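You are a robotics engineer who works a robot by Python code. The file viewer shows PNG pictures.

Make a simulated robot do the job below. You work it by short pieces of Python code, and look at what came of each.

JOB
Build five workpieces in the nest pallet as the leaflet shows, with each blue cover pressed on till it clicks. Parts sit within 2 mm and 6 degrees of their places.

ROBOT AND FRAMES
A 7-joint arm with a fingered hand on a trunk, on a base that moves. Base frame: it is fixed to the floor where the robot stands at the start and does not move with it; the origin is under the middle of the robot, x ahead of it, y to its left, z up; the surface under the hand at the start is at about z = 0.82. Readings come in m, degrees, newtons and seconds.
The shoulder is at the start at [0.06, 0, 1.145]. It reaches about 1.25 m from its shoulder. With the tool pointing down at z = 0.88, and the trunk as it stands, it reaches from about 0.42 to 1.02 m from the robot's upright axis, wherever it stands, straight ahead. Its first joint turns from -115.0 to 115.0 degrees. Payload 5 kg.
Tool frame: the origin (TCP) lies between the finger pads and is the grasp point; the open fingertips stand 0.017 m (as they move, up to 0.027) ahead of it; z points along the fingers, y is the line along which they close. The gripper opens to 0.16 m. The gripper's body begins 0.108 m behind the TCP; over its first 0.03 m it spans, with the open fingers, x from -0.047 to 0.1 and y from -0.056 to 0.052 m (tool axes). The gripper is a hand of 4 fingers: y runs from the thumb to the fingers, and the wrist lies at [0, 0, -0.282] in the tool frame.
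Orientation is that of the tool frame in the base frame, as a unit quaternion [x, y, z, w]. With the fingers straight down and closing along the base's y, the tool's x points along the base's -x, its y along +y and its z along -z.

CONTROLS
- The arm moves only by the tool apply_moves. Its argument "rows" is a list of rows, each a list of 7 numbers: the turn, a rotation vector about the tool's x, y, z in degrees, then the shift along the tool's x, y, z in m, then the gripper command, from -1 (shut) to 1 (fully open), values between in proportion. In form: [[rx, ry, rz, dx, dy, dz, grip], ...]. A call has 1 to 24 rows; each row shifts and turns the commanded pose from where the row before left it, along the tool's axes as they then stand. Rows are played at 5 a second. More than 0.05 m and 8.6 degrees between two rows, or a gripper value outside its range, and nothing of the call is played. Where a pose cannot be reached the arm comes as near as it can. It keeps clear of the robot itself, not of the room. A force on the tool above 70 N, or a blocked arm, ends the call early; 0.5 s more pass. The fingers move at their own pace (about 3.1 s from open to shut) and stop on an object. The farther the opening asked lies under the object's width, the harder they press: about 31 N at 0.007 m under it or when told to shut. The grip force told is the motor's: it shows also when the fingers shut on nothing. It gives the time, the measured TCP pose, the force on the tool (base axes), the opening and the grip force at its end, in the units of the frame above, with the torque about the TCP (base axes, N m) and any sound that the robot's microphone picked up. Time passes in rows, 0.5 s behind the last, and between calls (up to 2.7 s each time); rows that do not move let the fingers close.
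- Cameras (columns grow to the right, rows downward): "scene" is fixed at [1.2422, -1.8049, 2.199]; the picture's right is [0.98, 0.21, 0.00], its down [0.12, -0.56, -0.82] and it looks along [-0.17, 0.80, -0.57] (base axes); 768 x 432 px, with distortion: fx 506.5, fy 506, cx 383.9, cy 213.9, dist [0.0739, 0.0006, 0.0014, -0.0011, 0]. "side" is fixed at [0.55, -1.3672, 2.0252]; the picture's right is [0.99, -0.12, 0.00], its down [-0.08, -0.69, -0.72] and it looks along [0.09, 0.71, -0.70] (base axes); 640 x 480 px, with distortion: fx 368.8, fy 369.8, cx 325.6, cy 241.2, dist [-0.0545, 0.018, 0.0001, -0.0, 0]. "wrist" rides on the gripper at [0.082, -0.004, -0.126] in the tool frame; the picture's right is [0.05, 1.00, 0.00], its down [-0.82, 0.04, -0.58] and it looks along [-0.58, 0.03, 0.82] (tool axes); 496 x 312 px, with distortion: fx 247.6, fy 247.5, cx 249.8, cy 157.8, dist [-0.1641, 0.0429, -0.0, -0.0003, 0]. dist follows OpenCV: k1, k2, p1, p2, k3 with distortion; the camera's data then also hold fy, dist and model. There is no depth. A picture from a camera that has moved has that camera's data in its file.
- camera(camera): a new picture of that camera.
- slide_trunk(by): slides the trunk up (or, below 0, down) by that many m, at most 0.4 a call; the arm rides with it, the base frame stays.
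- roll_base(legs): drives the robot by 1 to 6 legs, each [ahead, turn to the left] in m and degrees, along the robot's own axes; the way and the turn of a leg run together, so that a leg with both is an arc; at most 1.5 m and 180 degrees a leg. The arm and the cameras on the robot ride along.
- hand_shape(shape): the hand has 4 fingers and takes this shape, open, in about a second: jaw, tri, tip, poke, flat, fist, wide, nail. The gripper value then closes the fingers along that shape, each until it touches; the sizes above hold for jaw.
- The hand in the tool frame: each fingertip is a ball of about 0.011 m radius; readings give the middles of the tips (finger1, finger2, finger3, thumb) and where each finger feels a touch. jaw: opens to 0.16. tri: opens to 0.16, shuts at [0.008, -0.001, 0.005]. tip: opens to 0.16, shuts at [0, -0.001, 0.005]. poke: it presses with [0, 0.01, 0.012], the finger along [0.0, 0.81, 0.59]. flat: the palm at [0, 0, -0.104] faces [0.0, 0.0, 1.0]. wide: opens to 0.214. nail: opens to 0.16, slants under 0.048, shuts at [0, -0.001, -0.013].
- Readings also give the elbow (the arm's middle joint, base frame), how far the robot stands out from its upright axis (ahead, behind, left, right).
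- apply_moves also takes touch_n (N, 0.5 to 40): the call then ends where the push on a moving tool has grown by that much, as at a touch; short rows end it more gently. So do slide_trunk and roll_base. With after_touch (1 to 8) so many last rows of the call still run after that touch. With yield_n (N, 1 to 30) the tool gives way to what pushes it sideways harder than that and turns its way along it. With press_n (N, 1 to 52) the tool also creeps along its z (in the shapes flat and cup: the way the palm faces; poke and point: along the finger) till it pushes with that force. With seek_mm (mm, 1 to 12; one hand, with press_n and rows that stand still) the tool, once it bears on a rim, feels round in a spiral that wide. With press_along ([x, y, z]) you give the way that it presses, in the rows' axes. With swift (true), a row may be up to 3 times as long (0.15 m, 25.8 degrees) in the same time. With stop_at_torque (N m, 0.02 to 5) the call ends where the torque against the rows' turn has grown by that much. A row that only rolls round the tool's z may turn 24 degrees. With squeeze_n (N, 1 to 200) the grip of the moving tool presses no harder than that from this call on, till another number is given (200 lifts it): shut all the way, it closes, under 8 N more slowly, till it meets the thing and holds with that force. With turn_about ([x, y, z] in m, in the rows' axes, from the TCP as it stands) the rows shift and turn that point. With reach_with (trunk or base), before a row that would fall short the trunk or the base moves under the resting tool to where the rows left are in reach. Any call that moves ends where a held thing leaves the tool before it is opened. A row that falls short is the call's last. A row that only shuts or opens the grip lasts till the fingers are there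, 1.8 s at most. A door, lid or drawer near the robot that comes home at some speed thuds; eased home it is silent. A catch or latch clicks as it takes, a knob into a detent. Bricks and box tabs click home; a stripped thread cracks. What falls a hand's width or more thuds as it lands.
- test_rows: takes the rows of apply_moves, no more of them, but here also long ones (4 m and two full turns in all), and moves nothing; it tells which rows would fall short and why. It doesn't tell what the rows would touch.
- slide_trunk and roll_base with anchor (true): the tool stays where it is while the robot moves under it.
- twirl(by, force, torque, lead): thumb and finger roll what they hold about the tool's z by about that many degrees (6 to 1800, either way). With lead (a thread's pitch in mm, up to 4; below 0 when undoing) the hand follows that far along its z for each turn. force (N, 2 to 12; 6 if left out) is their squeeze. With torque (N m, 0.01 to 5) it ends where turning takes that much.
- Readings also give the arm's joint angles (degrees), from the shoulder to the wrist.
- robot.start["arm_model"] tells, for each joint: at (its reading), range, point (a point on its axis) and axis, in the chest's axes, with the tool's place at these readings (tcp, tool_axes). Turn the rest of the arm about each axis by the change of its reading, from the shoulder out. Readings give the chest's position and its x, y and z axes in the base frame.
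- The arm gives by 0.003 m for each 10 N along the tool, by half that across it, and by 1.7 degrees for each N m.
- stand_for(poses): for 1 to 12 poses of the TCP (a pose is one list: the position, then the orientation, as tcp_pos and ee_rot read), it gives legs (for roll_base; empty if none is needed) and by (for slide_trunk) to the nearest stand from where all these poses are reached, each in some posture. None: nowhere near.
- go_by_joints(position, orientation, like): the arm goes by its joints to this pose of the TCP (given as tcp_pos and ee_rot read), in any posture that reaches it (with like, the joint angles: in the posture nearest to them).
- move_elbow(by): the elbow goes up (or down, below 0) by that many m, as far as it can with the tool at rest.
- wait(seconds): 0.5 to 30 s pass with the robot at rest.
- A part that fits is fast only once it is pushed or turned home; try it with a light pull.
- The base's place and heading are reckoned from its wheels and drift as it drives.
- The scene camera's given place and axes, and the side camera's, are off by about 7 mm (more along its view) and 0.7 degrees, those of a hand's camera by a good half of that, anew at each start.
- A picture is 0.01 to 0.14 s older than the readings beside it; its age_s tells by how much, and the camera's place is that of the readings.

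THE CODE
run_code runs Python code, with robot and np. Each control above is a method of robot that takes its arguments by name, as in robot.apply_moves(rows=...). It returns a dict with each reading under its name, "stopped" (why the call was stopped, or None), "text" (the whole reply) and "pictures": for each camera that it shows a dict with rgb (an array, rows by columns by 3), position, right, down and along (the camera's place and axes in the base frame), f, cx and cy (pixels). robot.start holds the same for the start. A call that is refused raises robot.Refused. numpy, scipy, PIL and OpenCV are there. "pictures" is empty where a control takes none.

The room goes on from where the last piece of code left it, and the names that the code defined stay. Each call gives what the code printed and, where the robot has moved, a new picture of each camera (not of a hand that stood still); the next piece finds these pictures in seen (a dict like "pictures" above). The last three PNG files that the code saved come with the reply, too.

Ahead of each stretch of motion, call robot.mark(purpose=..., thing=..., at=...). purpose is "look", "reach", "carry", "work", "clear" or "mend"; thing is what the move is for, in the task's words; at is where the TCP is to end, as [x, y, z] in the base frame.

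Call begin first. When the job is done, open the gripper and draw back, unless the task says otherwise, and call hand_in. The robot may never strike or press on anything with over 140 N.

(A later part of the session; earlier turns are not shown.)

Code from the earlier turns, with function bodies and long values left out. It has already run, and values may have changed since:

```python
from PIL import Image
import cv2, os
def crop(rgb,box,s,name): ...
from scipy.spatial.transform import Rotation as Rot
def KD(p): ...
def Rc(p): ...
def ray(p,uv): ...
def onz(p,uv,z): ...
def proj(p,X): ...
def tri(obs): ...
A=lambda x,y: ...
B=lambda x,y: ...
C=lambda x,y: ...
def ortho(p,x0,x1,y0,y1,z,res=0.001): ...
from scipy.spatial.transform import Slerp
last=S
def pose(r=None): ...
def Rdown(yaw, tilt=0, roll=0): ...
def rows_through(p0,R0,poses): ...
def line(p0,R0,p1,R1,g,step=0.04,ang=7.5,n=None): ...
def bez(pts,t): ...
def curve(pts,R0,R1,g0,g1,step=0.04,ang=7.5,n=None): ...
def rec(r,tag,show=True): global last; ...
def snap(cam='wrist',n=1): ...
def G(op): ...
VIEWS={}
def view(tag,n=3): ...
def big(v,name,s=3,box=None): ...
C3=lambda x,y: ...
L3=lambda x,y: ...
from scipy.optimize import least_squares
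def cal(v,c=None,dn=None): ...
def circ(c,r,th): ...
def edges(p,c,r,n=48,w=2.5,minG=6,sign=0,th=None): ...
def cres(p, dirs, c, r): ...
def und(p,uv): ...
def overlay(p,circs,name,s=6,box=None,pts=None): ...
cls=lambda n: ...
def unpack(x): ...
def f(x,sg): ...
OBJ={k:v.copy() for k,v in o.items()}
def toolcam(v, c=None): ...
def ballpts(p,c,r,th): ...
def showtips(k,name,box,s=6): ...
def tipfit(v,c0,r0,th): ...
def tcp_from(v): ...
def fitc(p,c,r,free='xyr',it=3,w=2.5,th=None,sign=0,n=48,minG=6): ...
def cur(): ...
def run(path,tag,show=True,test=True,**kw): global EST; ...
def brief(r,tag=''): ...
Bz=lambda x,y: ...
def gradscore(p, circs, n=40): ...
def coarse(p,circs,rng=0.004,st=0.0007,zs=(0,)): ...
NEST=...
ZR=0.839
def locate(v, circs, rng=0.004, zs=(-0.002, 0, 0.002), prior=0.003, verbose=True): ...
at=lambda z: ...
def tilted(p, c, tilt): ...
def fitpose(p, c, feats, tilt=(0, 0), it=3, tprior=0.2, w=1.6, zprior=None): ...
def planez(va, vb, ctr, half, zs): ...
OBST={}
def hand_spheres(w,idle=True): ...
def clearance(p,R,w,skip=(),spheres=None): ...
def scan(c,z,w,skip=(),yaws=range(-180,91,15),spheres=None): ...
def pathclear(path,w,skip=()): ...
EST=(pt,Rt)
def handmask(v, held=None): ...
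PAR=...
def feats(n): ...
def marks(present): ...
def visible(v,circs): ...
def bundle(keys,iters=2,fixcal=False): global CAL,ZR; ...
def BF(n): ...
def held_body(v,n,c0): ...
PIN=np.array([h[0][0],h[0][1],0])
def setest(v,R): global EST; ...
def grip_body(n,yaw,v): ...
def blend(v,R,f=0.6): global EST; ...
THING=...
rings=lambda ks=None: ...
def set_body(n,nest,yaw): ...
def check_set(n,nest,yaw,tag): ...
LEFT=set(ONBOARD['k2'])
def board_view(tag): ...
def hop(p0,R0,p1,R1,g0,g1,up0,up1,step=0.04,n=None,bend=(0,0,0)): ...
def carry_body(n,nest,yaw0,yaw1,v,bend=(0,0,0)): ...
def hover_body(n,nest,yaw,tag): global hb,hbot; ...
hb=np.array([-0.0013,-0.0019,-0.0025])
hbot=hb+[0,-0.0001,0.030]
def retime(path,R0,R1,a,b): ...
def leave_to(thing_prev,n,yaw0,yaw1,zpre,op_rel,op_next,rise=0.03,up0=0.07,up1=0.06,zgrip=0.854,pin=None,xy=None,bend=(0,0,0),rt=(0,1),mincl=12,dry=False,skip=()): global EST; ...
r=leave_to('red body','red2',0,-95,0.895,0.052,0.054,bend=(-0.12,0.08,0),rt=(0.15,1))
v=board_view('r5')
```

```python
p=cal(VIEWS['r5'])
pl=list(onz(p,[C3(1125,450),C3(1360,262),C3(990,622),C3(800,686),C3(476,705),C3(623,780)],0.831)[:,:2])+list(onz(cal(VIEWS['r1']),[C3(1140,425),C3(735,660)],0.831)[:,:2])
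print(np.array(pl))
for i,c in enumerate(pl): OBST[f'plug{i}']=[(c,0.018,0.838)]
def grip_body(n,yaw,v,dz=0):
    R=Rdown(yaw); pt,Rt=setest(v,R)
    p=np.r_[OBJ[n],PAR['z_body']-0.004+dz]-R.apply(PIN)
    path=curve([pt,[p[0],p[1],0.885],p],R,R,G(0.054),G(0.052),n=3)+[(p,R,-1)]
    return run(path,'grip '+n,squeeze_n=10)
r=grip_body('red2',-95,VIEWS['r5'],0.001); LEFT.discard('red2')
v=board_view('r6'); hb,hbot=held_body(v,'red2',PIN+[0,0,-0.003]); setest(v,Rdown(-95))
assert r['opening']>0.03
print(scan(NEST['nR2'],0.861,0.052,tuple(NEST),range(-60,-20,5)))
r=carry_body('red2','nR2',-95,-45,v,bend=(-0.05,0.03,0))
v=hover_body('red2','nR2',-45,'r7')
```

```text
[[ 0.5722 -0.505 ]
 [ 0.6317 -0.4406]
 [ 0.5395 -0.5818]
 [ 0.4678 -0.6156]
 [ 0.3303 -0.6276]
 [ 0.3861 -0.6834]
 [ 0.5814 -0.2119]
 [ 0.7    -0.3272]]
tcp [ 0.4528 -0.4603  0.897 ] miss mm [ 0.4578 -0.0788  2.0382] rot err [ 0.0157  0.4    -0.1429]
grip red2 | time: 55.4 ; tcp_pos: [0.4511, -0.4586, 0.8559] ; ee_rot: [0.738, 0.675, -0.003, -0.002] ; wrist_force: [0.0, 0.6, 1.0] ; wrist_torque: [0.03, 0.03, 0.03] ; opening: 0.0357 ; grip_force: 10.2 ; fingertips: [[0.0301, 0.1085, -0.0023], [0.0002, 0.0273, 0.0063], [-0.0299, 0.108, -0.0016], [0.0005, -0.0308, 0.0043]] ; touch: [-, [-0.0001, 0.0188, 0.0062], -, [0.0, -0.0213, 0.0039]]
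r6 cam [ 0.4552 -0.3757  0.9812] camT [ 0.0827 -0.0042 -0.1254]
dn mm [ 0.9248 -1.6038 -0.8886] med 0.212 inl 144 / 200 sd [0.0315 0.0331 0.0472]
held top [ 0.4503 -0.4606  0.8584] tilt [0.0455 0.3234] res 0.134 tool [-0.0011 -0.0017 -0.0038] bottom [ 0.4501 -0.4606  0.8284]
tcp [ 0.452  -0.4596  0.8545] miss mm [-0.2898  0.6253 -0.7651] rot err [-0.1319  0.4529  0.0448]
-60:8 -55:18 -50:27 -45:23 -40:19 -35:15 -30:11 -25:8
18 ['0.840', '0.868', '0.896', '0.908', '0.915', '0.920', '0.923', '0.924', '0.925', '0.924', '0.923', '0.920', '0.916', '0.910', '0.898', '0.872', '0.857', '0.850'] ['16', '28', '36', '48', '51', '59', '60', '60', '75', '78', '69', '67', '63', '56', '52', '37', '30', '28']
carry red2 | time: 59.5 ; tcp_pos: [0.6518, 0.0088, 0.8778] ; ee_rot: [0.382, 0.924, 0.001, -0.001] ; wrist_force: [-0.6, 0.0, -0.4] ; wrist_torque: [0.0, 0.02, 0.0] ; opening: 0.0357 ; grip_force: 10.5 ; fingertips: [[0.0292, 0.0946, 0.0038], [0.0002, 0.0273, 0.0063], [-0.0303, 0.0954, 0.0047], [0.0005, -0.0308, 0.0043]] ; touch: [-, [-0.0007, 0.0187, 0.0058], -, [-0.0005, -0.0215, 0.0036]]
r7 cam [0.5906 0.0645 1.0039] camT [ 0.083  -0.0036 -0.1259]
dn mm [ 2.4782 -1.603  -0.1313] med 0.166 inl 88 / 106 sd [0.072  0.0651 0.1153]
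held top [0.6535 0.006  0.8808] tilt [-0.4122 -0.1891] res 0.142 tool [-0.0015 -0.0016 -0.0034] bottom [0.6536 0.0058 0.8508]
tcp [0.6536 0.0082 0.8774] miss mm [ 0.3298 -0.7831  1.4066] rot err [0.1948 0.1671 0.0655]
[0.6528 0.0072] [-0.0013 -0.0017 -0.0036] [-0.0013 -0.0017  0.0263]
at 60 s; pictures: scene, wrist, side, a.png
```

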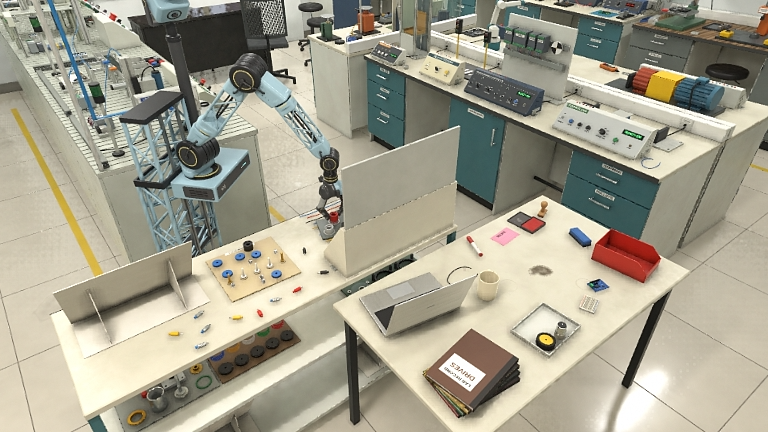

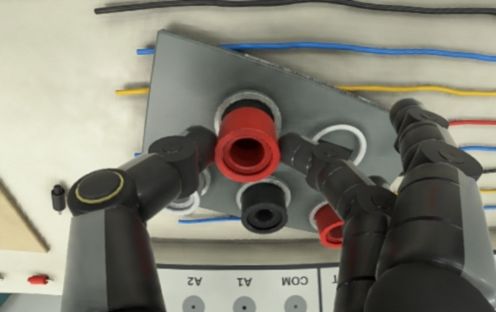

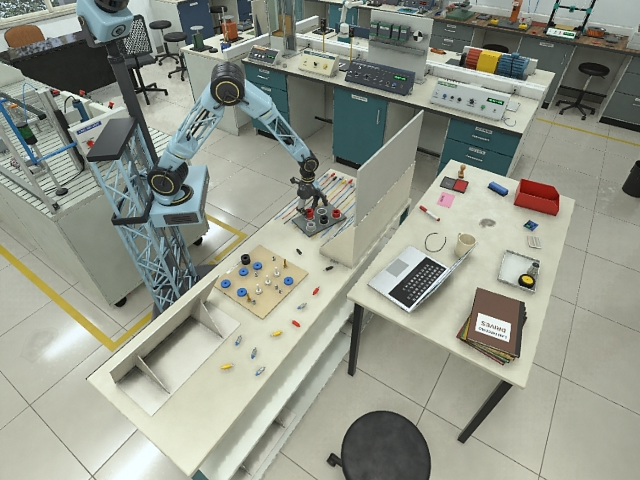

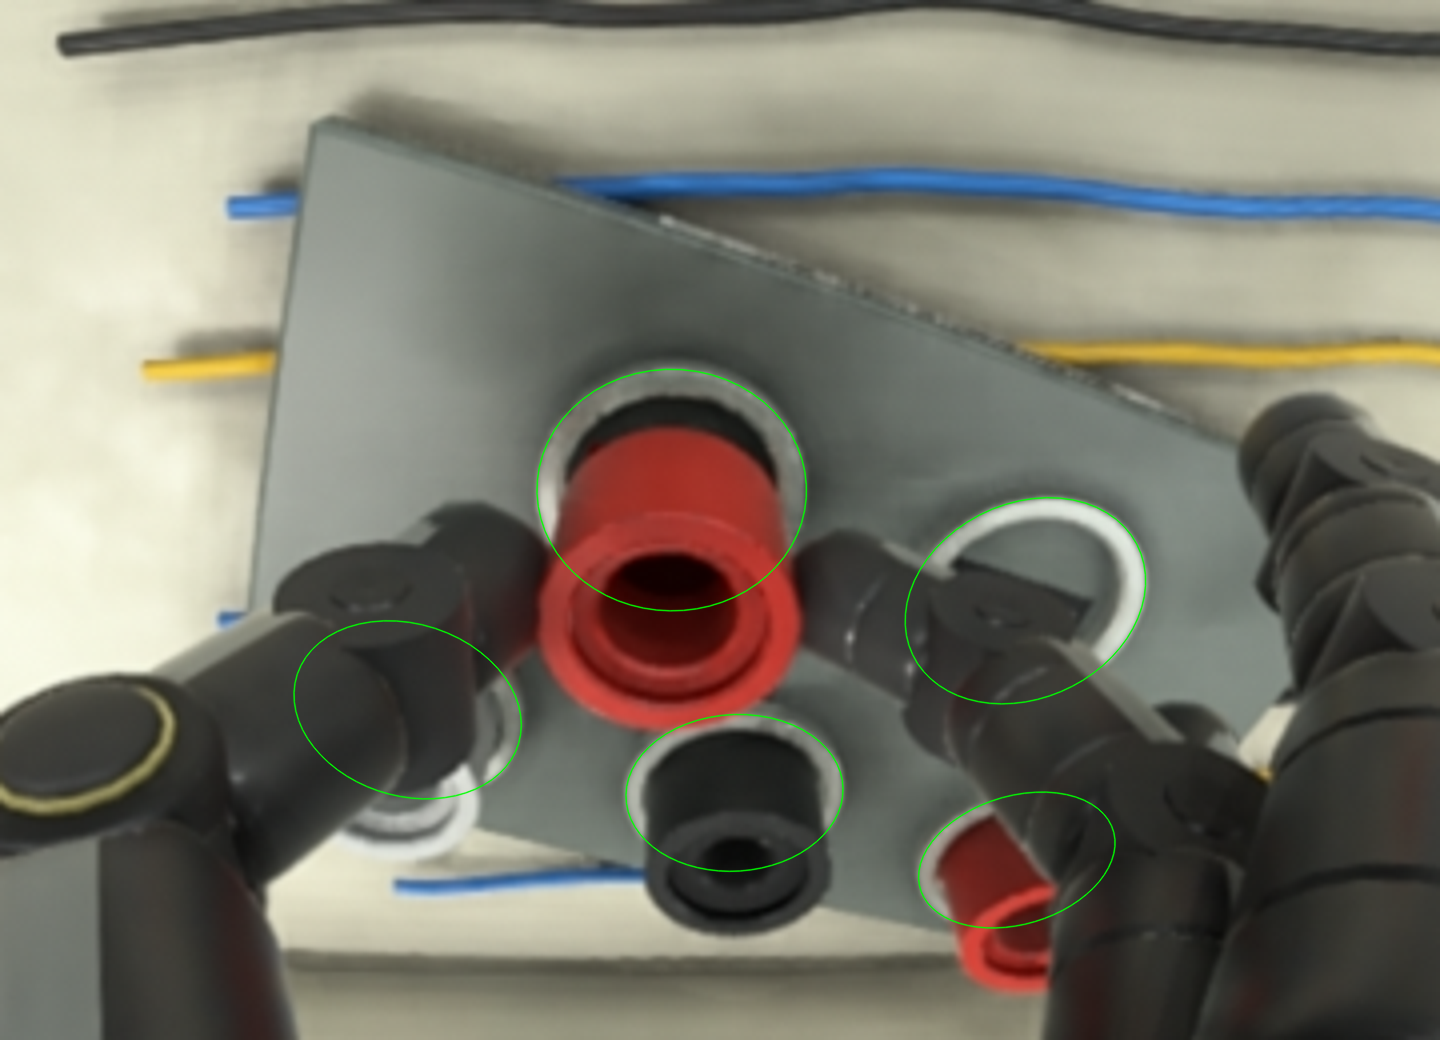

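```python
r=set_body('red2','nR2',-45); v=check_set('red2','nR2',-45,'r8')
```

```text
set red2 | time: 62.0 ; tcp_pos: [0.6515, 0.0102, 0.8595] ; ee_rot: [0.382, 0.924, 0.001, 0.0] ; wrist_force: [-1.0, -0.2, 1.0] ; wrist_torque: [-0.01, 0.02, 0.0] ; opening: 0.0362 ; grip_force: 9.9 ; fingertips: [[0.0292, 0.0946, 0.0038], [0.0002, 0.0273, 0.0063], [-0.0303, 0.0954, 0.0047], [0.0005, -0.0308, 0.0043]] ; touch: [-, [-0.0002, 0.0188, 0.0064], -, [0.0002, -0.0199, 0.0043]] ; stopped in row 9: the force on the tool changed by as much as was asked; the commanded pose now lies on the row's line, as far along as the tool got
r8 cam [0.5915 0.0648 0.9849] camT [ 0.0811 -0.0035 -0.1253]
dn mm [ 1.4239 -0.905   1.1969] med 0.129 inl 74 / 85 sd [0.1367 0.1104 0.163 ]
held top [0.6535 0.0069 0.8634] tilt [-1.0862 -0.6108] res 0.115 tool [-0.0015 -0.0015 -0.0035] bottom [0.6538 0.0064 0.8334]
tcp [0.6535 0.0091 0.8598] miss mm None rot err [0.1341 0.148  0.0794]
[0.6528 0.0072]
at 62 s; pictures: scene, wrist, side, a.png
```

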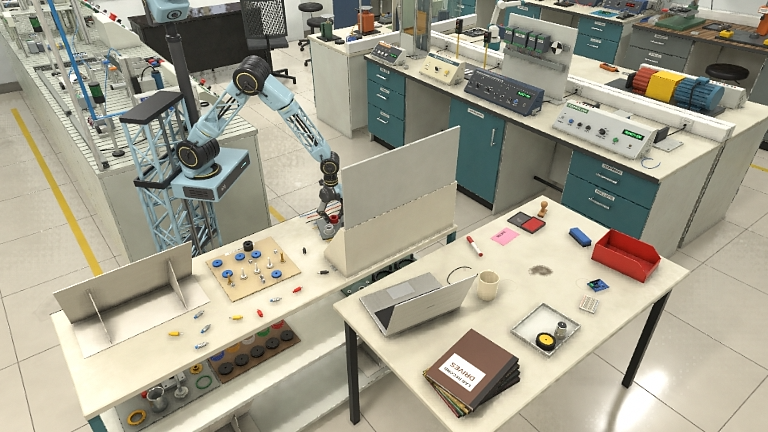

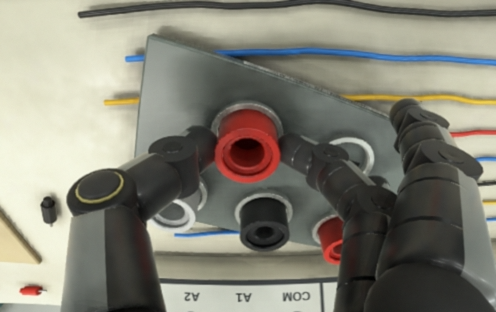

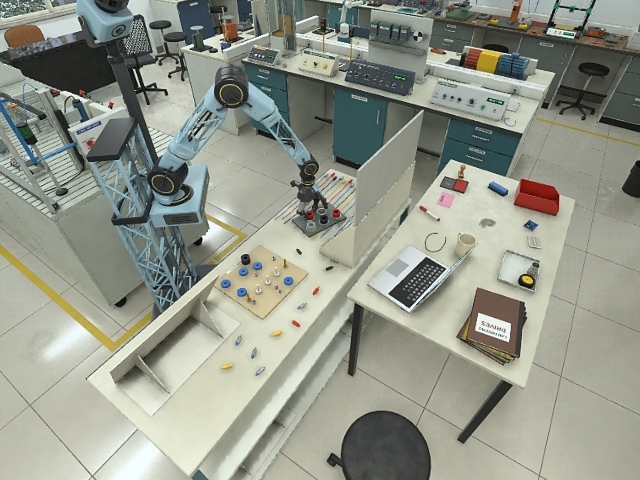

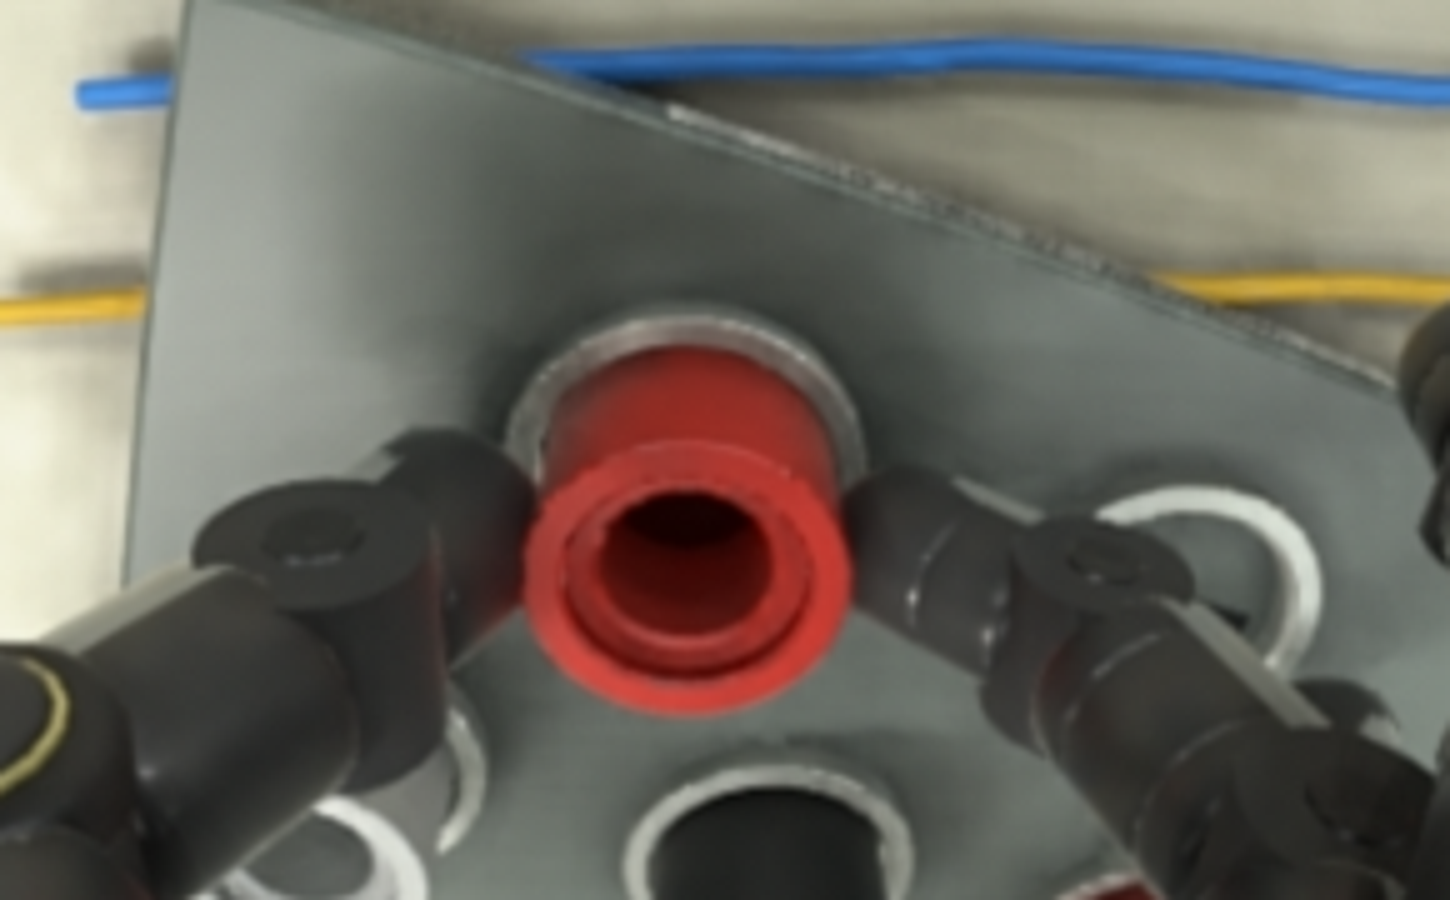

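```python
OBST['red2']=[(NEST['nR2'],0.020,0.864)]
print(scan(OBJ['blk1'],0.854,0.054,('blk1',),range(-70,-25,5)))
blend(VIEWS['r8'],Rdown(-45))
R=Rdown(-50); p=np.r_[OBJ['blk1'],0.854]-R.apply(PIN)
print(robot.test_rows(rows=rows_through(*EST,[(p+[0,0,0.04],R,0),(p,R,0)]))['text'])
r=leave_to('red body','blk1',-45,-50,0.895,0.052,0.054,up0=0.05,up1=0.05)
v=board_view('k5'); print(fitc(cal(v),[*OBJ['blk1'],PAR['z_body']],PAR['r_body'],free='xy')[:4],OBJ['blk1']); big(v,'a.png')
```

```text
-70:9 -65:15 -60:21 -55:18 -50:14 -45:11 -40:7 -35:4cov3 -30:2cov3
every row is in reach
fingertips at the last pose, as now bent (base frame): [[0.4, -0.156, 0.849], [0.367, -0.223, 0.847], [0.439, -0.202, 0.848], [0.323, -0.26, 0.849]]
11 ['31', '40', '45', '50', '56', '72', '91', '64', '47', '39', '25']
release | time: 64.1 ; tcp_pos: [0.65, 0.0115, 0.8881] ; ee_rot: [0.382, 0.924, 0.001, 0.0] ; wrist_force: [-0.4, 0.7, -0.2] ; wrist_torque: [0.0, 0.0, -0.01] ; opening: 0.0521 ; grip_force: 0.0 ; fingertips: [[0.0301, 0.1234, -0.015], [0.0003, 0.0358, 0.0067], [-0.0301, 0.1241, -0.0152], [-0.0012, -0.0382, 0.0038]]
above blk1 | time: 67.0 ; tcp_pos: [0.348, -0.2416, 0.8954] ; ee_rot: [0.423, 0.906, 0.002, -0.001] ; wrist_force: [-0.2, -0.7, -0.1] ; wrist_torque: [0.02, -0.04, 0.01] ; opening: 0.0536 ; grip_force: 0.1 ; fingertips: [[0.0298, 0.1252, -0.0152], [0.0001, 0.0366, 0.0063], [-0.0301, 0.1241, -0.0152], [0.0002, -0.0391, 0.0038]]
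k5 cam [ 0.2924 -0.1809  1.0211] camT [ 0.0827 -0.0033 -0.1254]
dn mm [ 1.0328 -0.3642 -0.1396] med 0.166 inl 389 / 460 sd [0.0332 0.0461 0.0584]
(array([ 0.3479, -0.2431,  0.8583]), 0.019871412173248358, 0.26308974382542366, 48) [ 0.3478 -0.243 ]
at 67 s; pictures: scene, wrist, side, a.png
```

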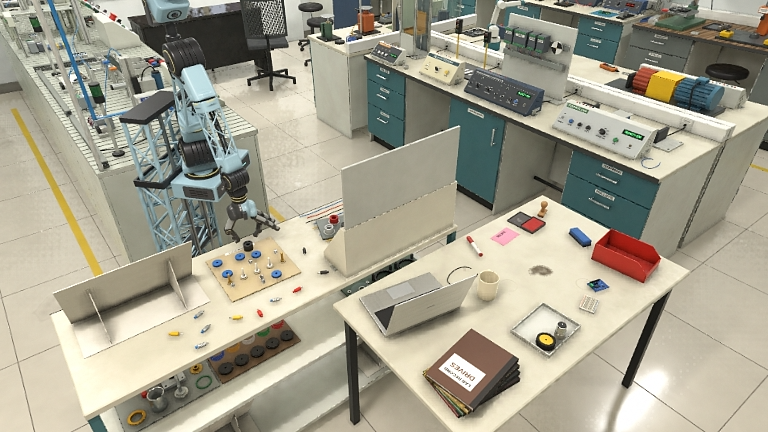

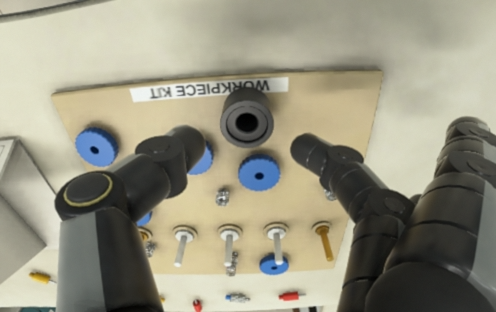

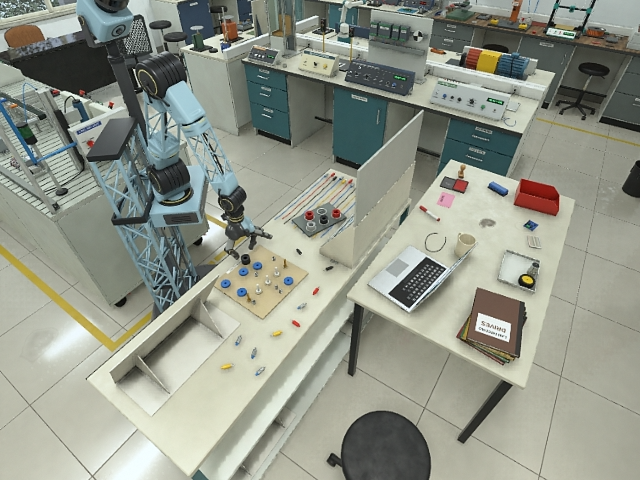

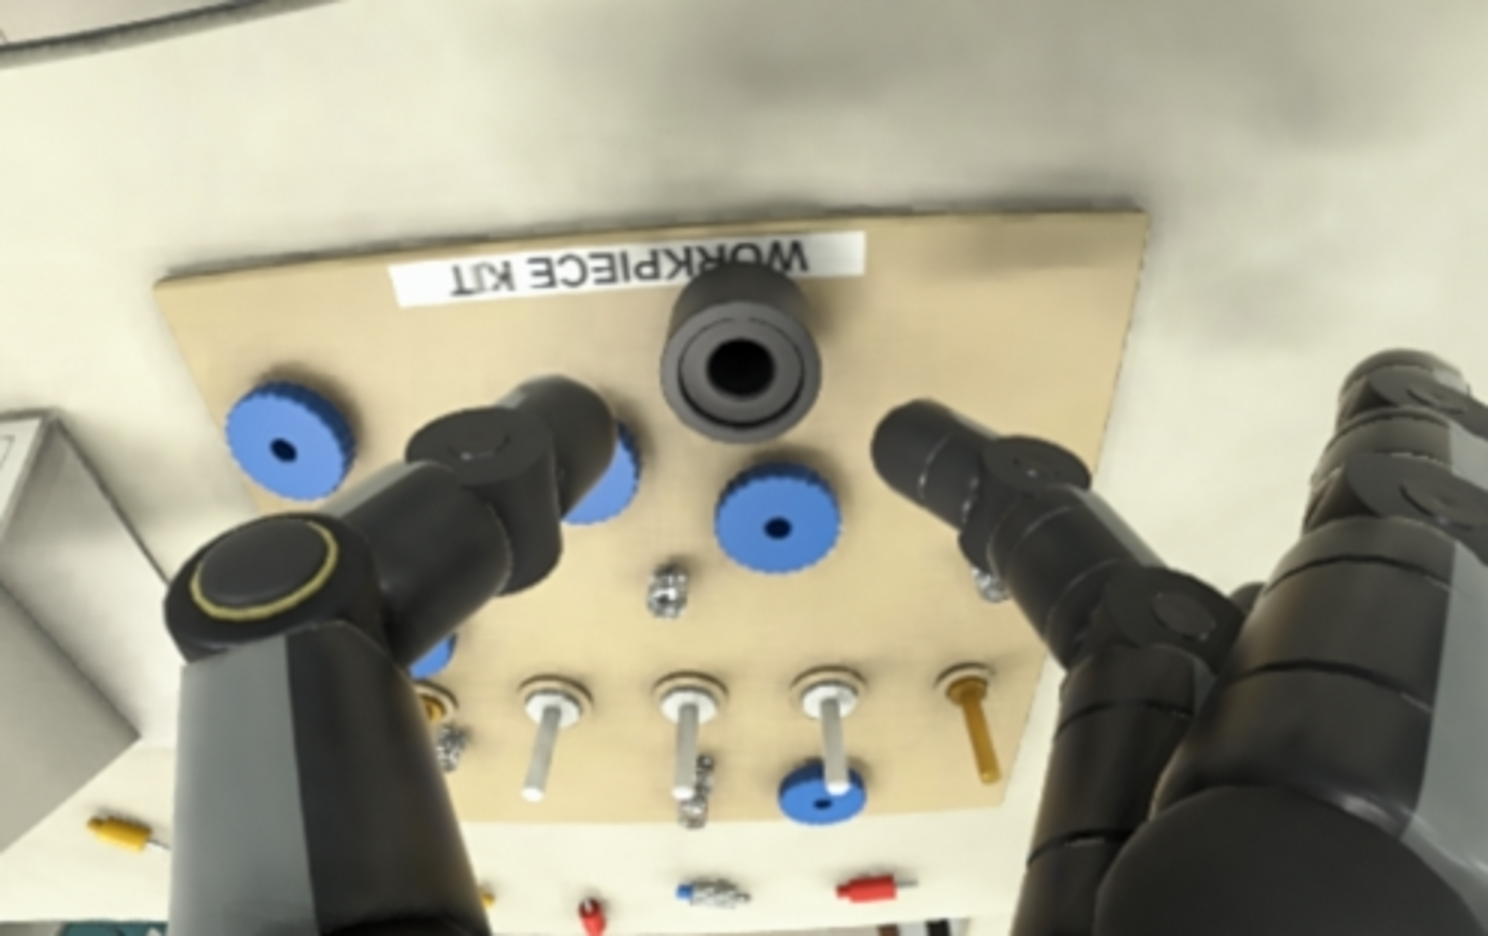

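```python
r=grip_body('blk1',-50,VIEWS['k5']); LEFT.discard('blk1')
v=board_view('k6'); hb,hbot=held_body(v,'blk1',PIN+[0,0,-0.004]); setest(v,Rdown(-50))
assert r['opening']>0.03
print(scan(NEST['nB2'],0.860,0.050,tuple(NEST),range(-45,-10,5)))
r=carry_body('blk1','nB2',-50,-30,v)
hb0,hbot0=hb.copy(),hbot.copy()
v=hover_body('blk1','nB2',-30,'k7')
```

```text
tcp [ 0.3491 -0.2413  0.8948] miss mm [ 0.2017  0.1498 -0.2126] rot err [0.0833 0.088  0.0515]
grip blk1 | time: 69.2 ; tcp_pos: [0.3463, -0.2413, 0.8542] ; ee_rot: [0.423, 0.906, 0.001, -0.001] ; wrist_force: [0.2, -0.2, 0.5] ; wrist_torque: [-0.01, -0.03, 0.0] ; opening: 0.0362 ; grip_force: 9.9 ; fingertips: [[0.0298, 0.1189, -0.0097], [-0.0008, 0.0257, 0.0052], [-0.0306, 0.1187, -0.0092], [0.0007, -0.0321, 0.0037]] ; touch: [-, [-0.001, 0.018, 0.0062], -, [-0.0006, -0.0205, 0.0032]]
k6 cam [ 0.2912 -0.1806  0.9795] camT [ 0.0822 -0.0031 -0.1251]
dn mm [ 0.9654 -0.1393 -0.0127] med 0.23 inl 224 / 286 sd [0.0712 0.0857 0.0834]
held top [ 0.3471 -0.2437  0.8586] tilt [0.7752 1.5945] res 0.134 tool [-0.0016 -0.0024 -0.0051] bottom [ 0.3462 -0.2433  0.8286]
tcp [ 0.3479 -0.2409  0.8534] miss mm [-0.9949  0.4995 -0.8653] rot err [-0.0004  0.0603  0.0607]
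-45:1red2 -40:4red2 -35:7 -30:10 -25:8 -20:6blk2 -15:3blk2
17 ['0.841', '0.869', '0.893', '0.903', '0.909', '0.913', '0.916', '0.917', '0.917', '0.916', '0.914', '0.910', '0.904', '0.895', '0.872', '0.857', '0.850'] ['22', '43', '70', '80', '93', '101', '83', '69', '66', '61', '60', '55', '48', '38', '28', '19', '17']
carry blk1 | time: 73.3 ; tcp_pos: [0.7184, 0.0482, 0.8756] ; ee_rot: [0.261, 0.965, 0.002, 0.002] ; wrist_force: [-0.6, -0.3, 0.4] ; wrist_torque: [-0.02, -0.02, -0.01] ; opening: 0.0362 ; grip_force: 10.1 ; fingertips: [[0.0302, 0.0943, 0.004], [-0.0008, 0.0257, 0.0052], [-0.0295, 0.0951, 0.0038], [0.0007, -0.0311, 0.0035]] ; touch: [-, [-0.0019, 0.0182, 0.0068], -, [-0.0019, -0.0215, 0.0038]]
k7 cam [0.6465 0.0859 1.0017] camT [ 0.0807 -0.0031 -0.1263]
dn mm [ 0.7617 -1.7969 -0.1441] med 0.184 inl 124 / 155 sd [0.0449 0.0567 0.0979]
held top [0.7216 0.0436 0.8806] tilt [1.4572 2.278 ] res 0.184 tool [-0.0025 -0.0022 -0.005 ] bottom [0.7204 0.0444 0.8507]
tcp [0.7205 0.0467 0.8757] miss mm [ 1.0932 -0.7636  0.9973] rot err [ 0.1108 -0.1384 -0.0547]
[0.7188 0.0447] [-0.0021 -0.0023 -0.0051] [-0.0014 -0.0024  0.0249]
at 73 s; pictures: scene, wrist, side, a.png
```

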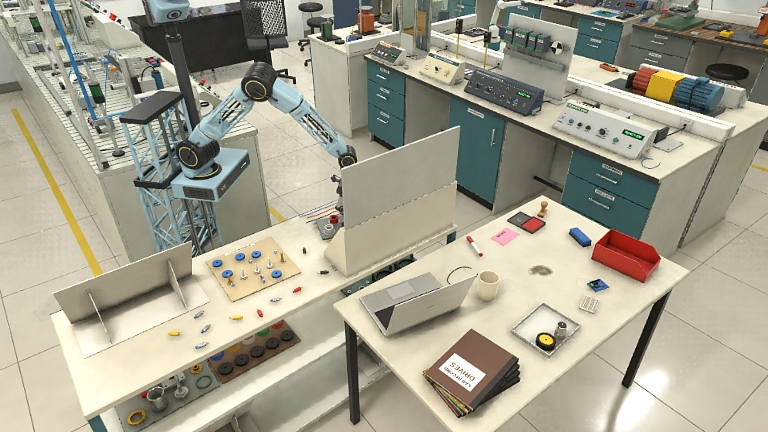

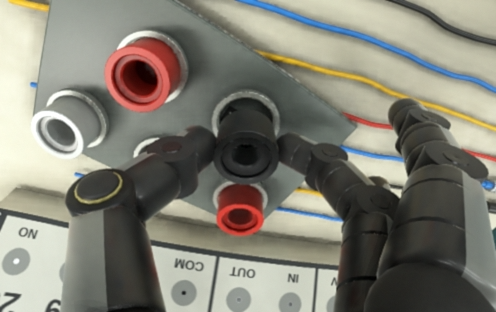

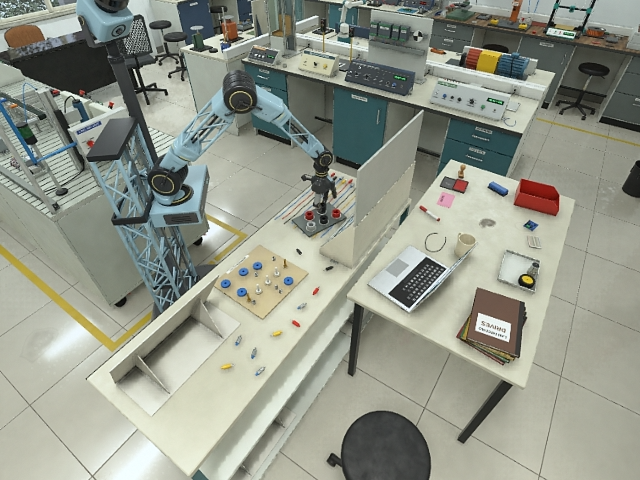

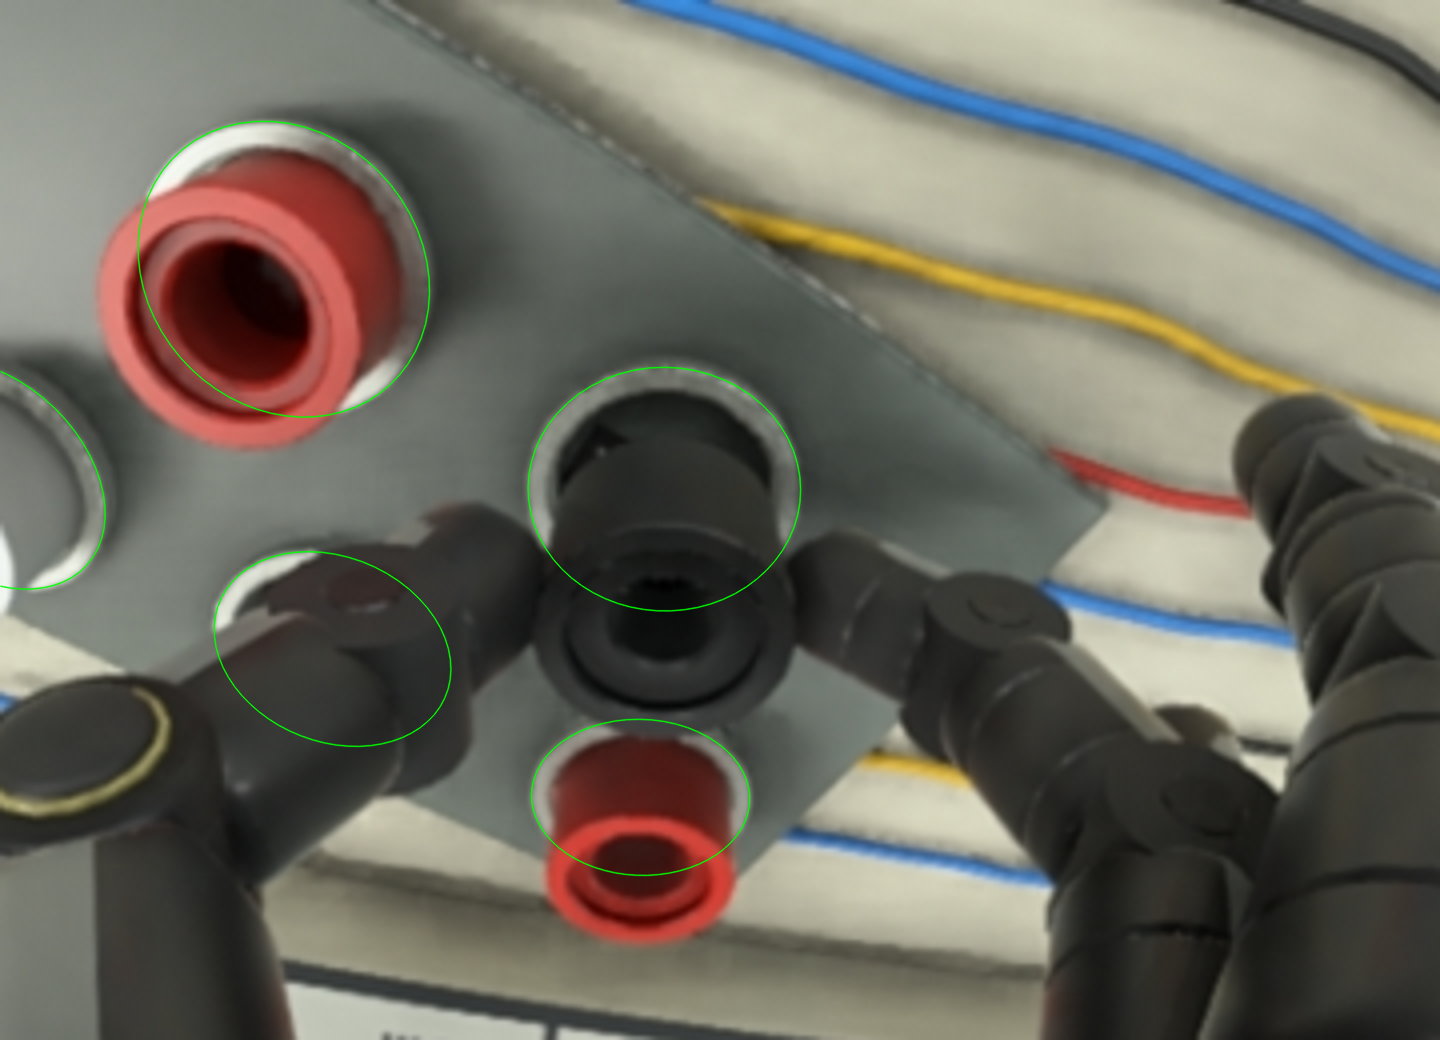

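```python
hb=np.array([-0.0024,-0.0022,-0.005]); hbot=np.array([-0.0022,-0.0023,0.025])
r=set_body('blk1','nB2',-30); v=check_set('blk1','nB2',-30,'k8')
```

```text
set blk1 | time: 75.8 ; tcp_pos: [0.716, 0.0477, 0.8585] ; ee_rot: [0.261, 0.965, 0.002, 0.002] ; wrist_force: [-0.9, -0.2, 1.2] ; wrist_torque: [-0.02, 0.02, 0.03] ; opening: 0.0368 ; grip_force: 10.0 ; fingertips: [[0.0302, 0.0943, 0.004], [-0.0008, 0.0257, 0.0052], [-0.0295, 0.0951, 0.0038], [0.0007, -0.0311, 0.0035]] ; touch: [-, [-0.0009, 0.0183, 0.0055], -, [-0.0022, -0.0213, 0.0027]] ; stopped in row 9: the force on the tool changed by as much as was asked; the commanded pose now lies on the row's line, as far along as the tool got
k8 cam [0.6438 0.0859 0.9855] camT [ 0.0813 -0.0028 -0.1272]
dn mm [ 0.7856 -1.0486 -0.6278] med 0.175 inl 103 / 123 sd [0.0395 0.0655 0.0915]
held top [0.7186 0.0445 0.8646] tilt [1.2168 0.6659] res 0.228 tool [-0.002  -0.0024 -0.0056] bottom [0.7182 0.0452 0.8346]
tcp [0.7181 0.0476 0.859 ] miss mm None rot err [ 0.1878 -0.2317 -0.0716]
[0.7188 0.0447]
at 76 s; pictures: scene, wrist, side, a.png
```

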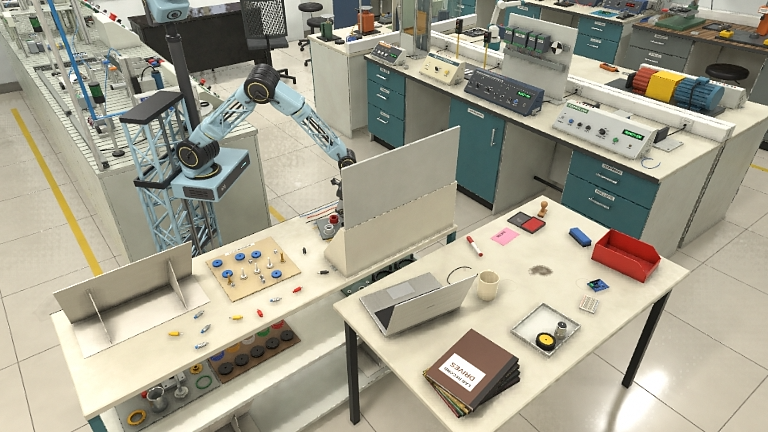

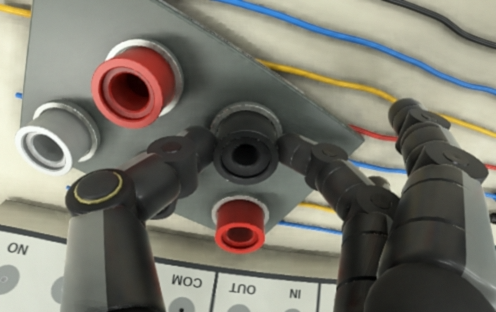

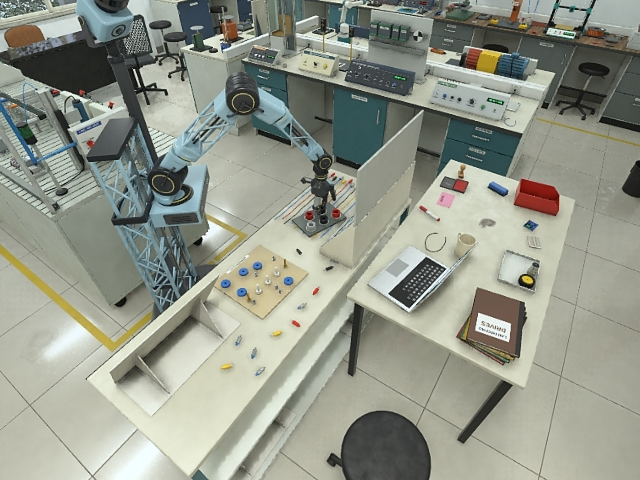

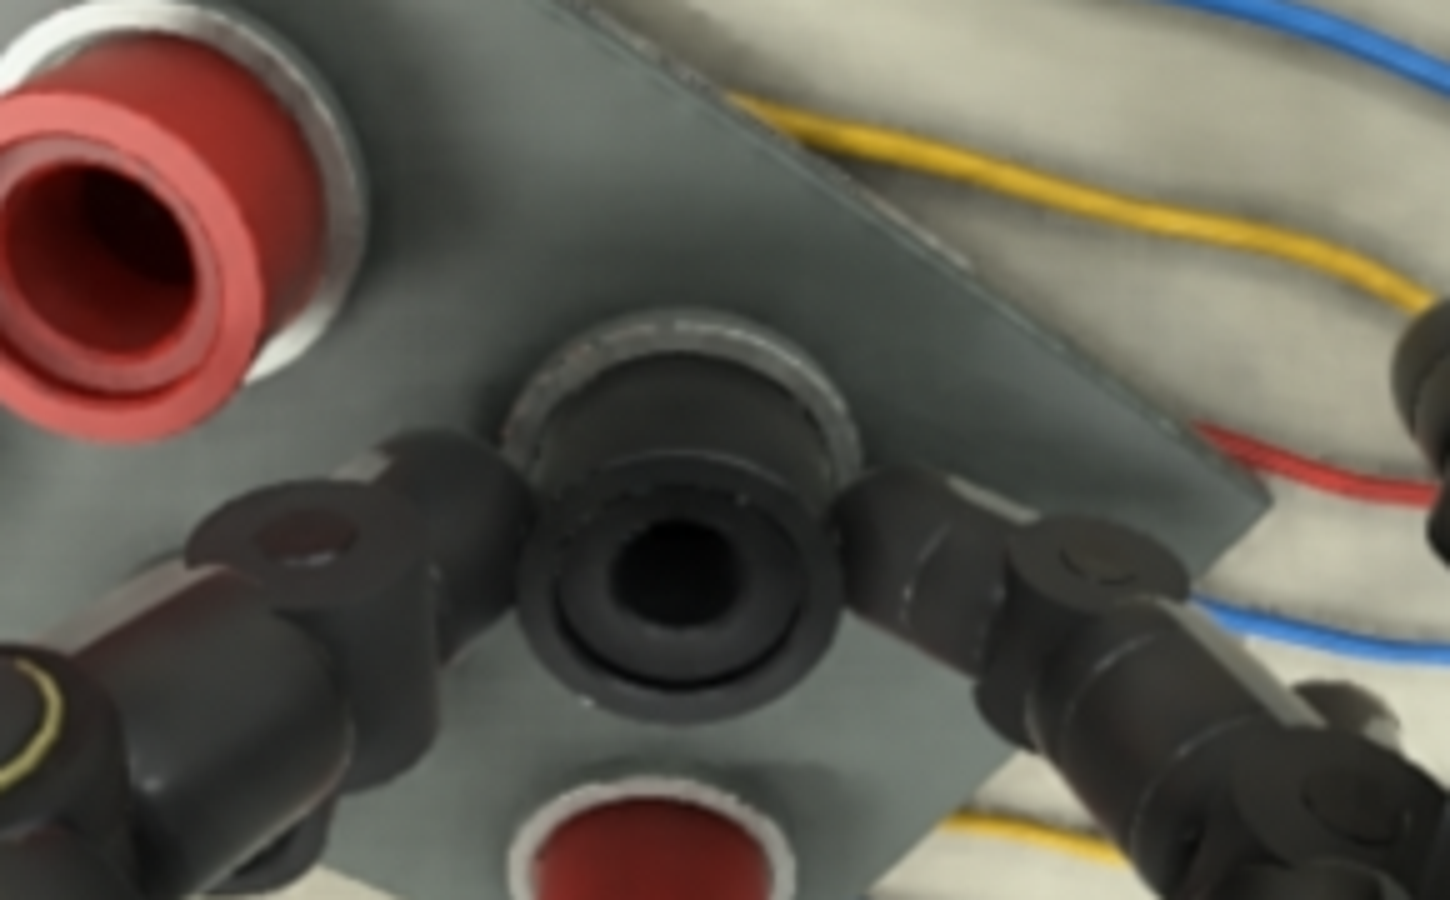

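```python
def montage(items,name,s=10,half=22,cols=4):
    tiles=[]
    for k,c,circs in items:
        p=cal(VIEWS[k]) if isinstance(k,str) else k; u=proj(p,np.array(c,float)); x0,y0=int(u[0])-half,int(u[1])-half
        im=np.array(Image.fromarray(p['rgb']).crop((x0,y0,x0+2*half,y0+2*half)).resize((2*half*s,2*half*s),Image.BICUBIC))
        for cc,r in circs:
            q=(proj(p,circ(cc,r,np.linspace(0,2*np.pi,50)))+.5-[x0,y0])*s-.5
            cv2.polylines(im,[np.int32(q*16)],False,(0,255,0),1,cv2.LINE_AA,4)
        if isinstance(k,str): cv2.putText(im,k,(4,16),0,0.6,(255,0,255),1)
        tiles.append(im)
    while len(tiles)%cols: tiles.append(tiles[0]*0)
    Image.fromarray(np.vstack([np.hstack(tiles[i:i+cols]) for i in range(0,len(tiles),cols)])).save(name)
def multifit(ks,c,r,sign=0,free='xyzr',w=1.8,th=None,it=3,minG=8):
    c=np.array(c,float)
    for i in range(it):
        O=[]
        for k in ks:
            v=VIEWS[k]; p=cal(v); E=edges(p,c,r,n=36,w=w if i==0 else 1.2,sign=sign,th=th,minG=minG)
            if len(E): E=E[handmask(v)[np.int32(E[:,1]).clip(0,311),np.int32(E[:,0]).clip(0,495)]==0]
            if len(E)>3: O.append((p,und(p,E)))
        def un(x):
            cc=c.copy(); rr=r
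            for a,b in zip(free,x):
                if a=='r': rr=b
                else: cc['xyz'.index(a)]=b
            return cc,rr
        s=least_squares(lambda x:np.concatenate([cres(p,D,*un(x)) for p,D in O]),[r if a=='r' else c['xyz'.index(a)] for a in free],x_scale=1e-3,loss='cauchy',f_scale=0.25); c,r=un(s.x)
    return c,round(float(r),5),round(float(np.median(np.abs(s.fun))),3),len(s.fun)
PV=dict(pis1=['b1','s1','k1','k2','r5','r6','k5','leaf','start'],pis2=['b1','s1','s2','r5','k5','leaf','start'],pis3=['b1','k1','k2','r1','k5','start'],br1=['b1','k1','k2','r5','r6','leaf'],br2=['b1','k2','r1','r2','k5','start'])
HEAD={}
for n in ('pis1','pis2','pis3'):
    a=multifit(PV[n],[*OBJ[n],0.835],0.0102,sign=-1); HEAD[n]=a; print(n,a,multifit(PV[n],[*OBJ[n],0.8733],0.0038,sign=-1))
OBJ['br1']=HEAD['pis1'][0][:2]*2-HEAD['pis2'][0][:2]; OBJ['br2']=HEAD['pis3'][0][:2]*2-HEAD['pis2'][0][:2]
for n in ('br1','br2'):
    a=multifit(PV[n],[*OBJ[n],HEAD['pis1'][0][2]],0.0075); HEAD[n]=a; print(n,OBJ[n],a)
its=[]
for n,ks in (('pis1',['k1','k2','r5','r6']),('pis3',['k1','k2','k5','b1']),('br1',['k1','k2','r5','r6']),('br2',['k2','r1','r2','k5'])):
    c,r_=HEAD[n][:2]
    for k in ks: its.append((k,[*c[:2],0.853],[(c,r_),([*c[:2],0.8733],0.0035)]))
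montage(its,'a.png',s=5,half=36)
```

```text
pis1 (array([ 0.4028, -0.4152,  0.8351]), 0.01058, 0.117, 247) (array([ 0.4029, -0.4153,  0.8734]), 0.00399, 0.133, 174)
pis2 (array([ 0.4414, -0.3746,  0.8349]), 0.01055, 0.109, 198) (array([ 0.4417, -0.3747,  0.8731]), 0.0041, 0.149, 173)
pis3 (array([ 0.4798, -0.3338,  0.8353]), 0.01049, 0.125, 168) (array([ 0.4798, -0.3339,  0.8736]), 0.00395, 0.122, 180)
br1 [ 0.3642 -0.4558] (array([ 0.3643, -0.4556,  0.8352]), 0.00759, 0.2, 153)
br2 [ 0.5182 -0.293 ] (array([ 0.5182, -0.2931,  0.8328]), 0.00869, 0.135, 137)
at 76 s; pictures: a.png
```

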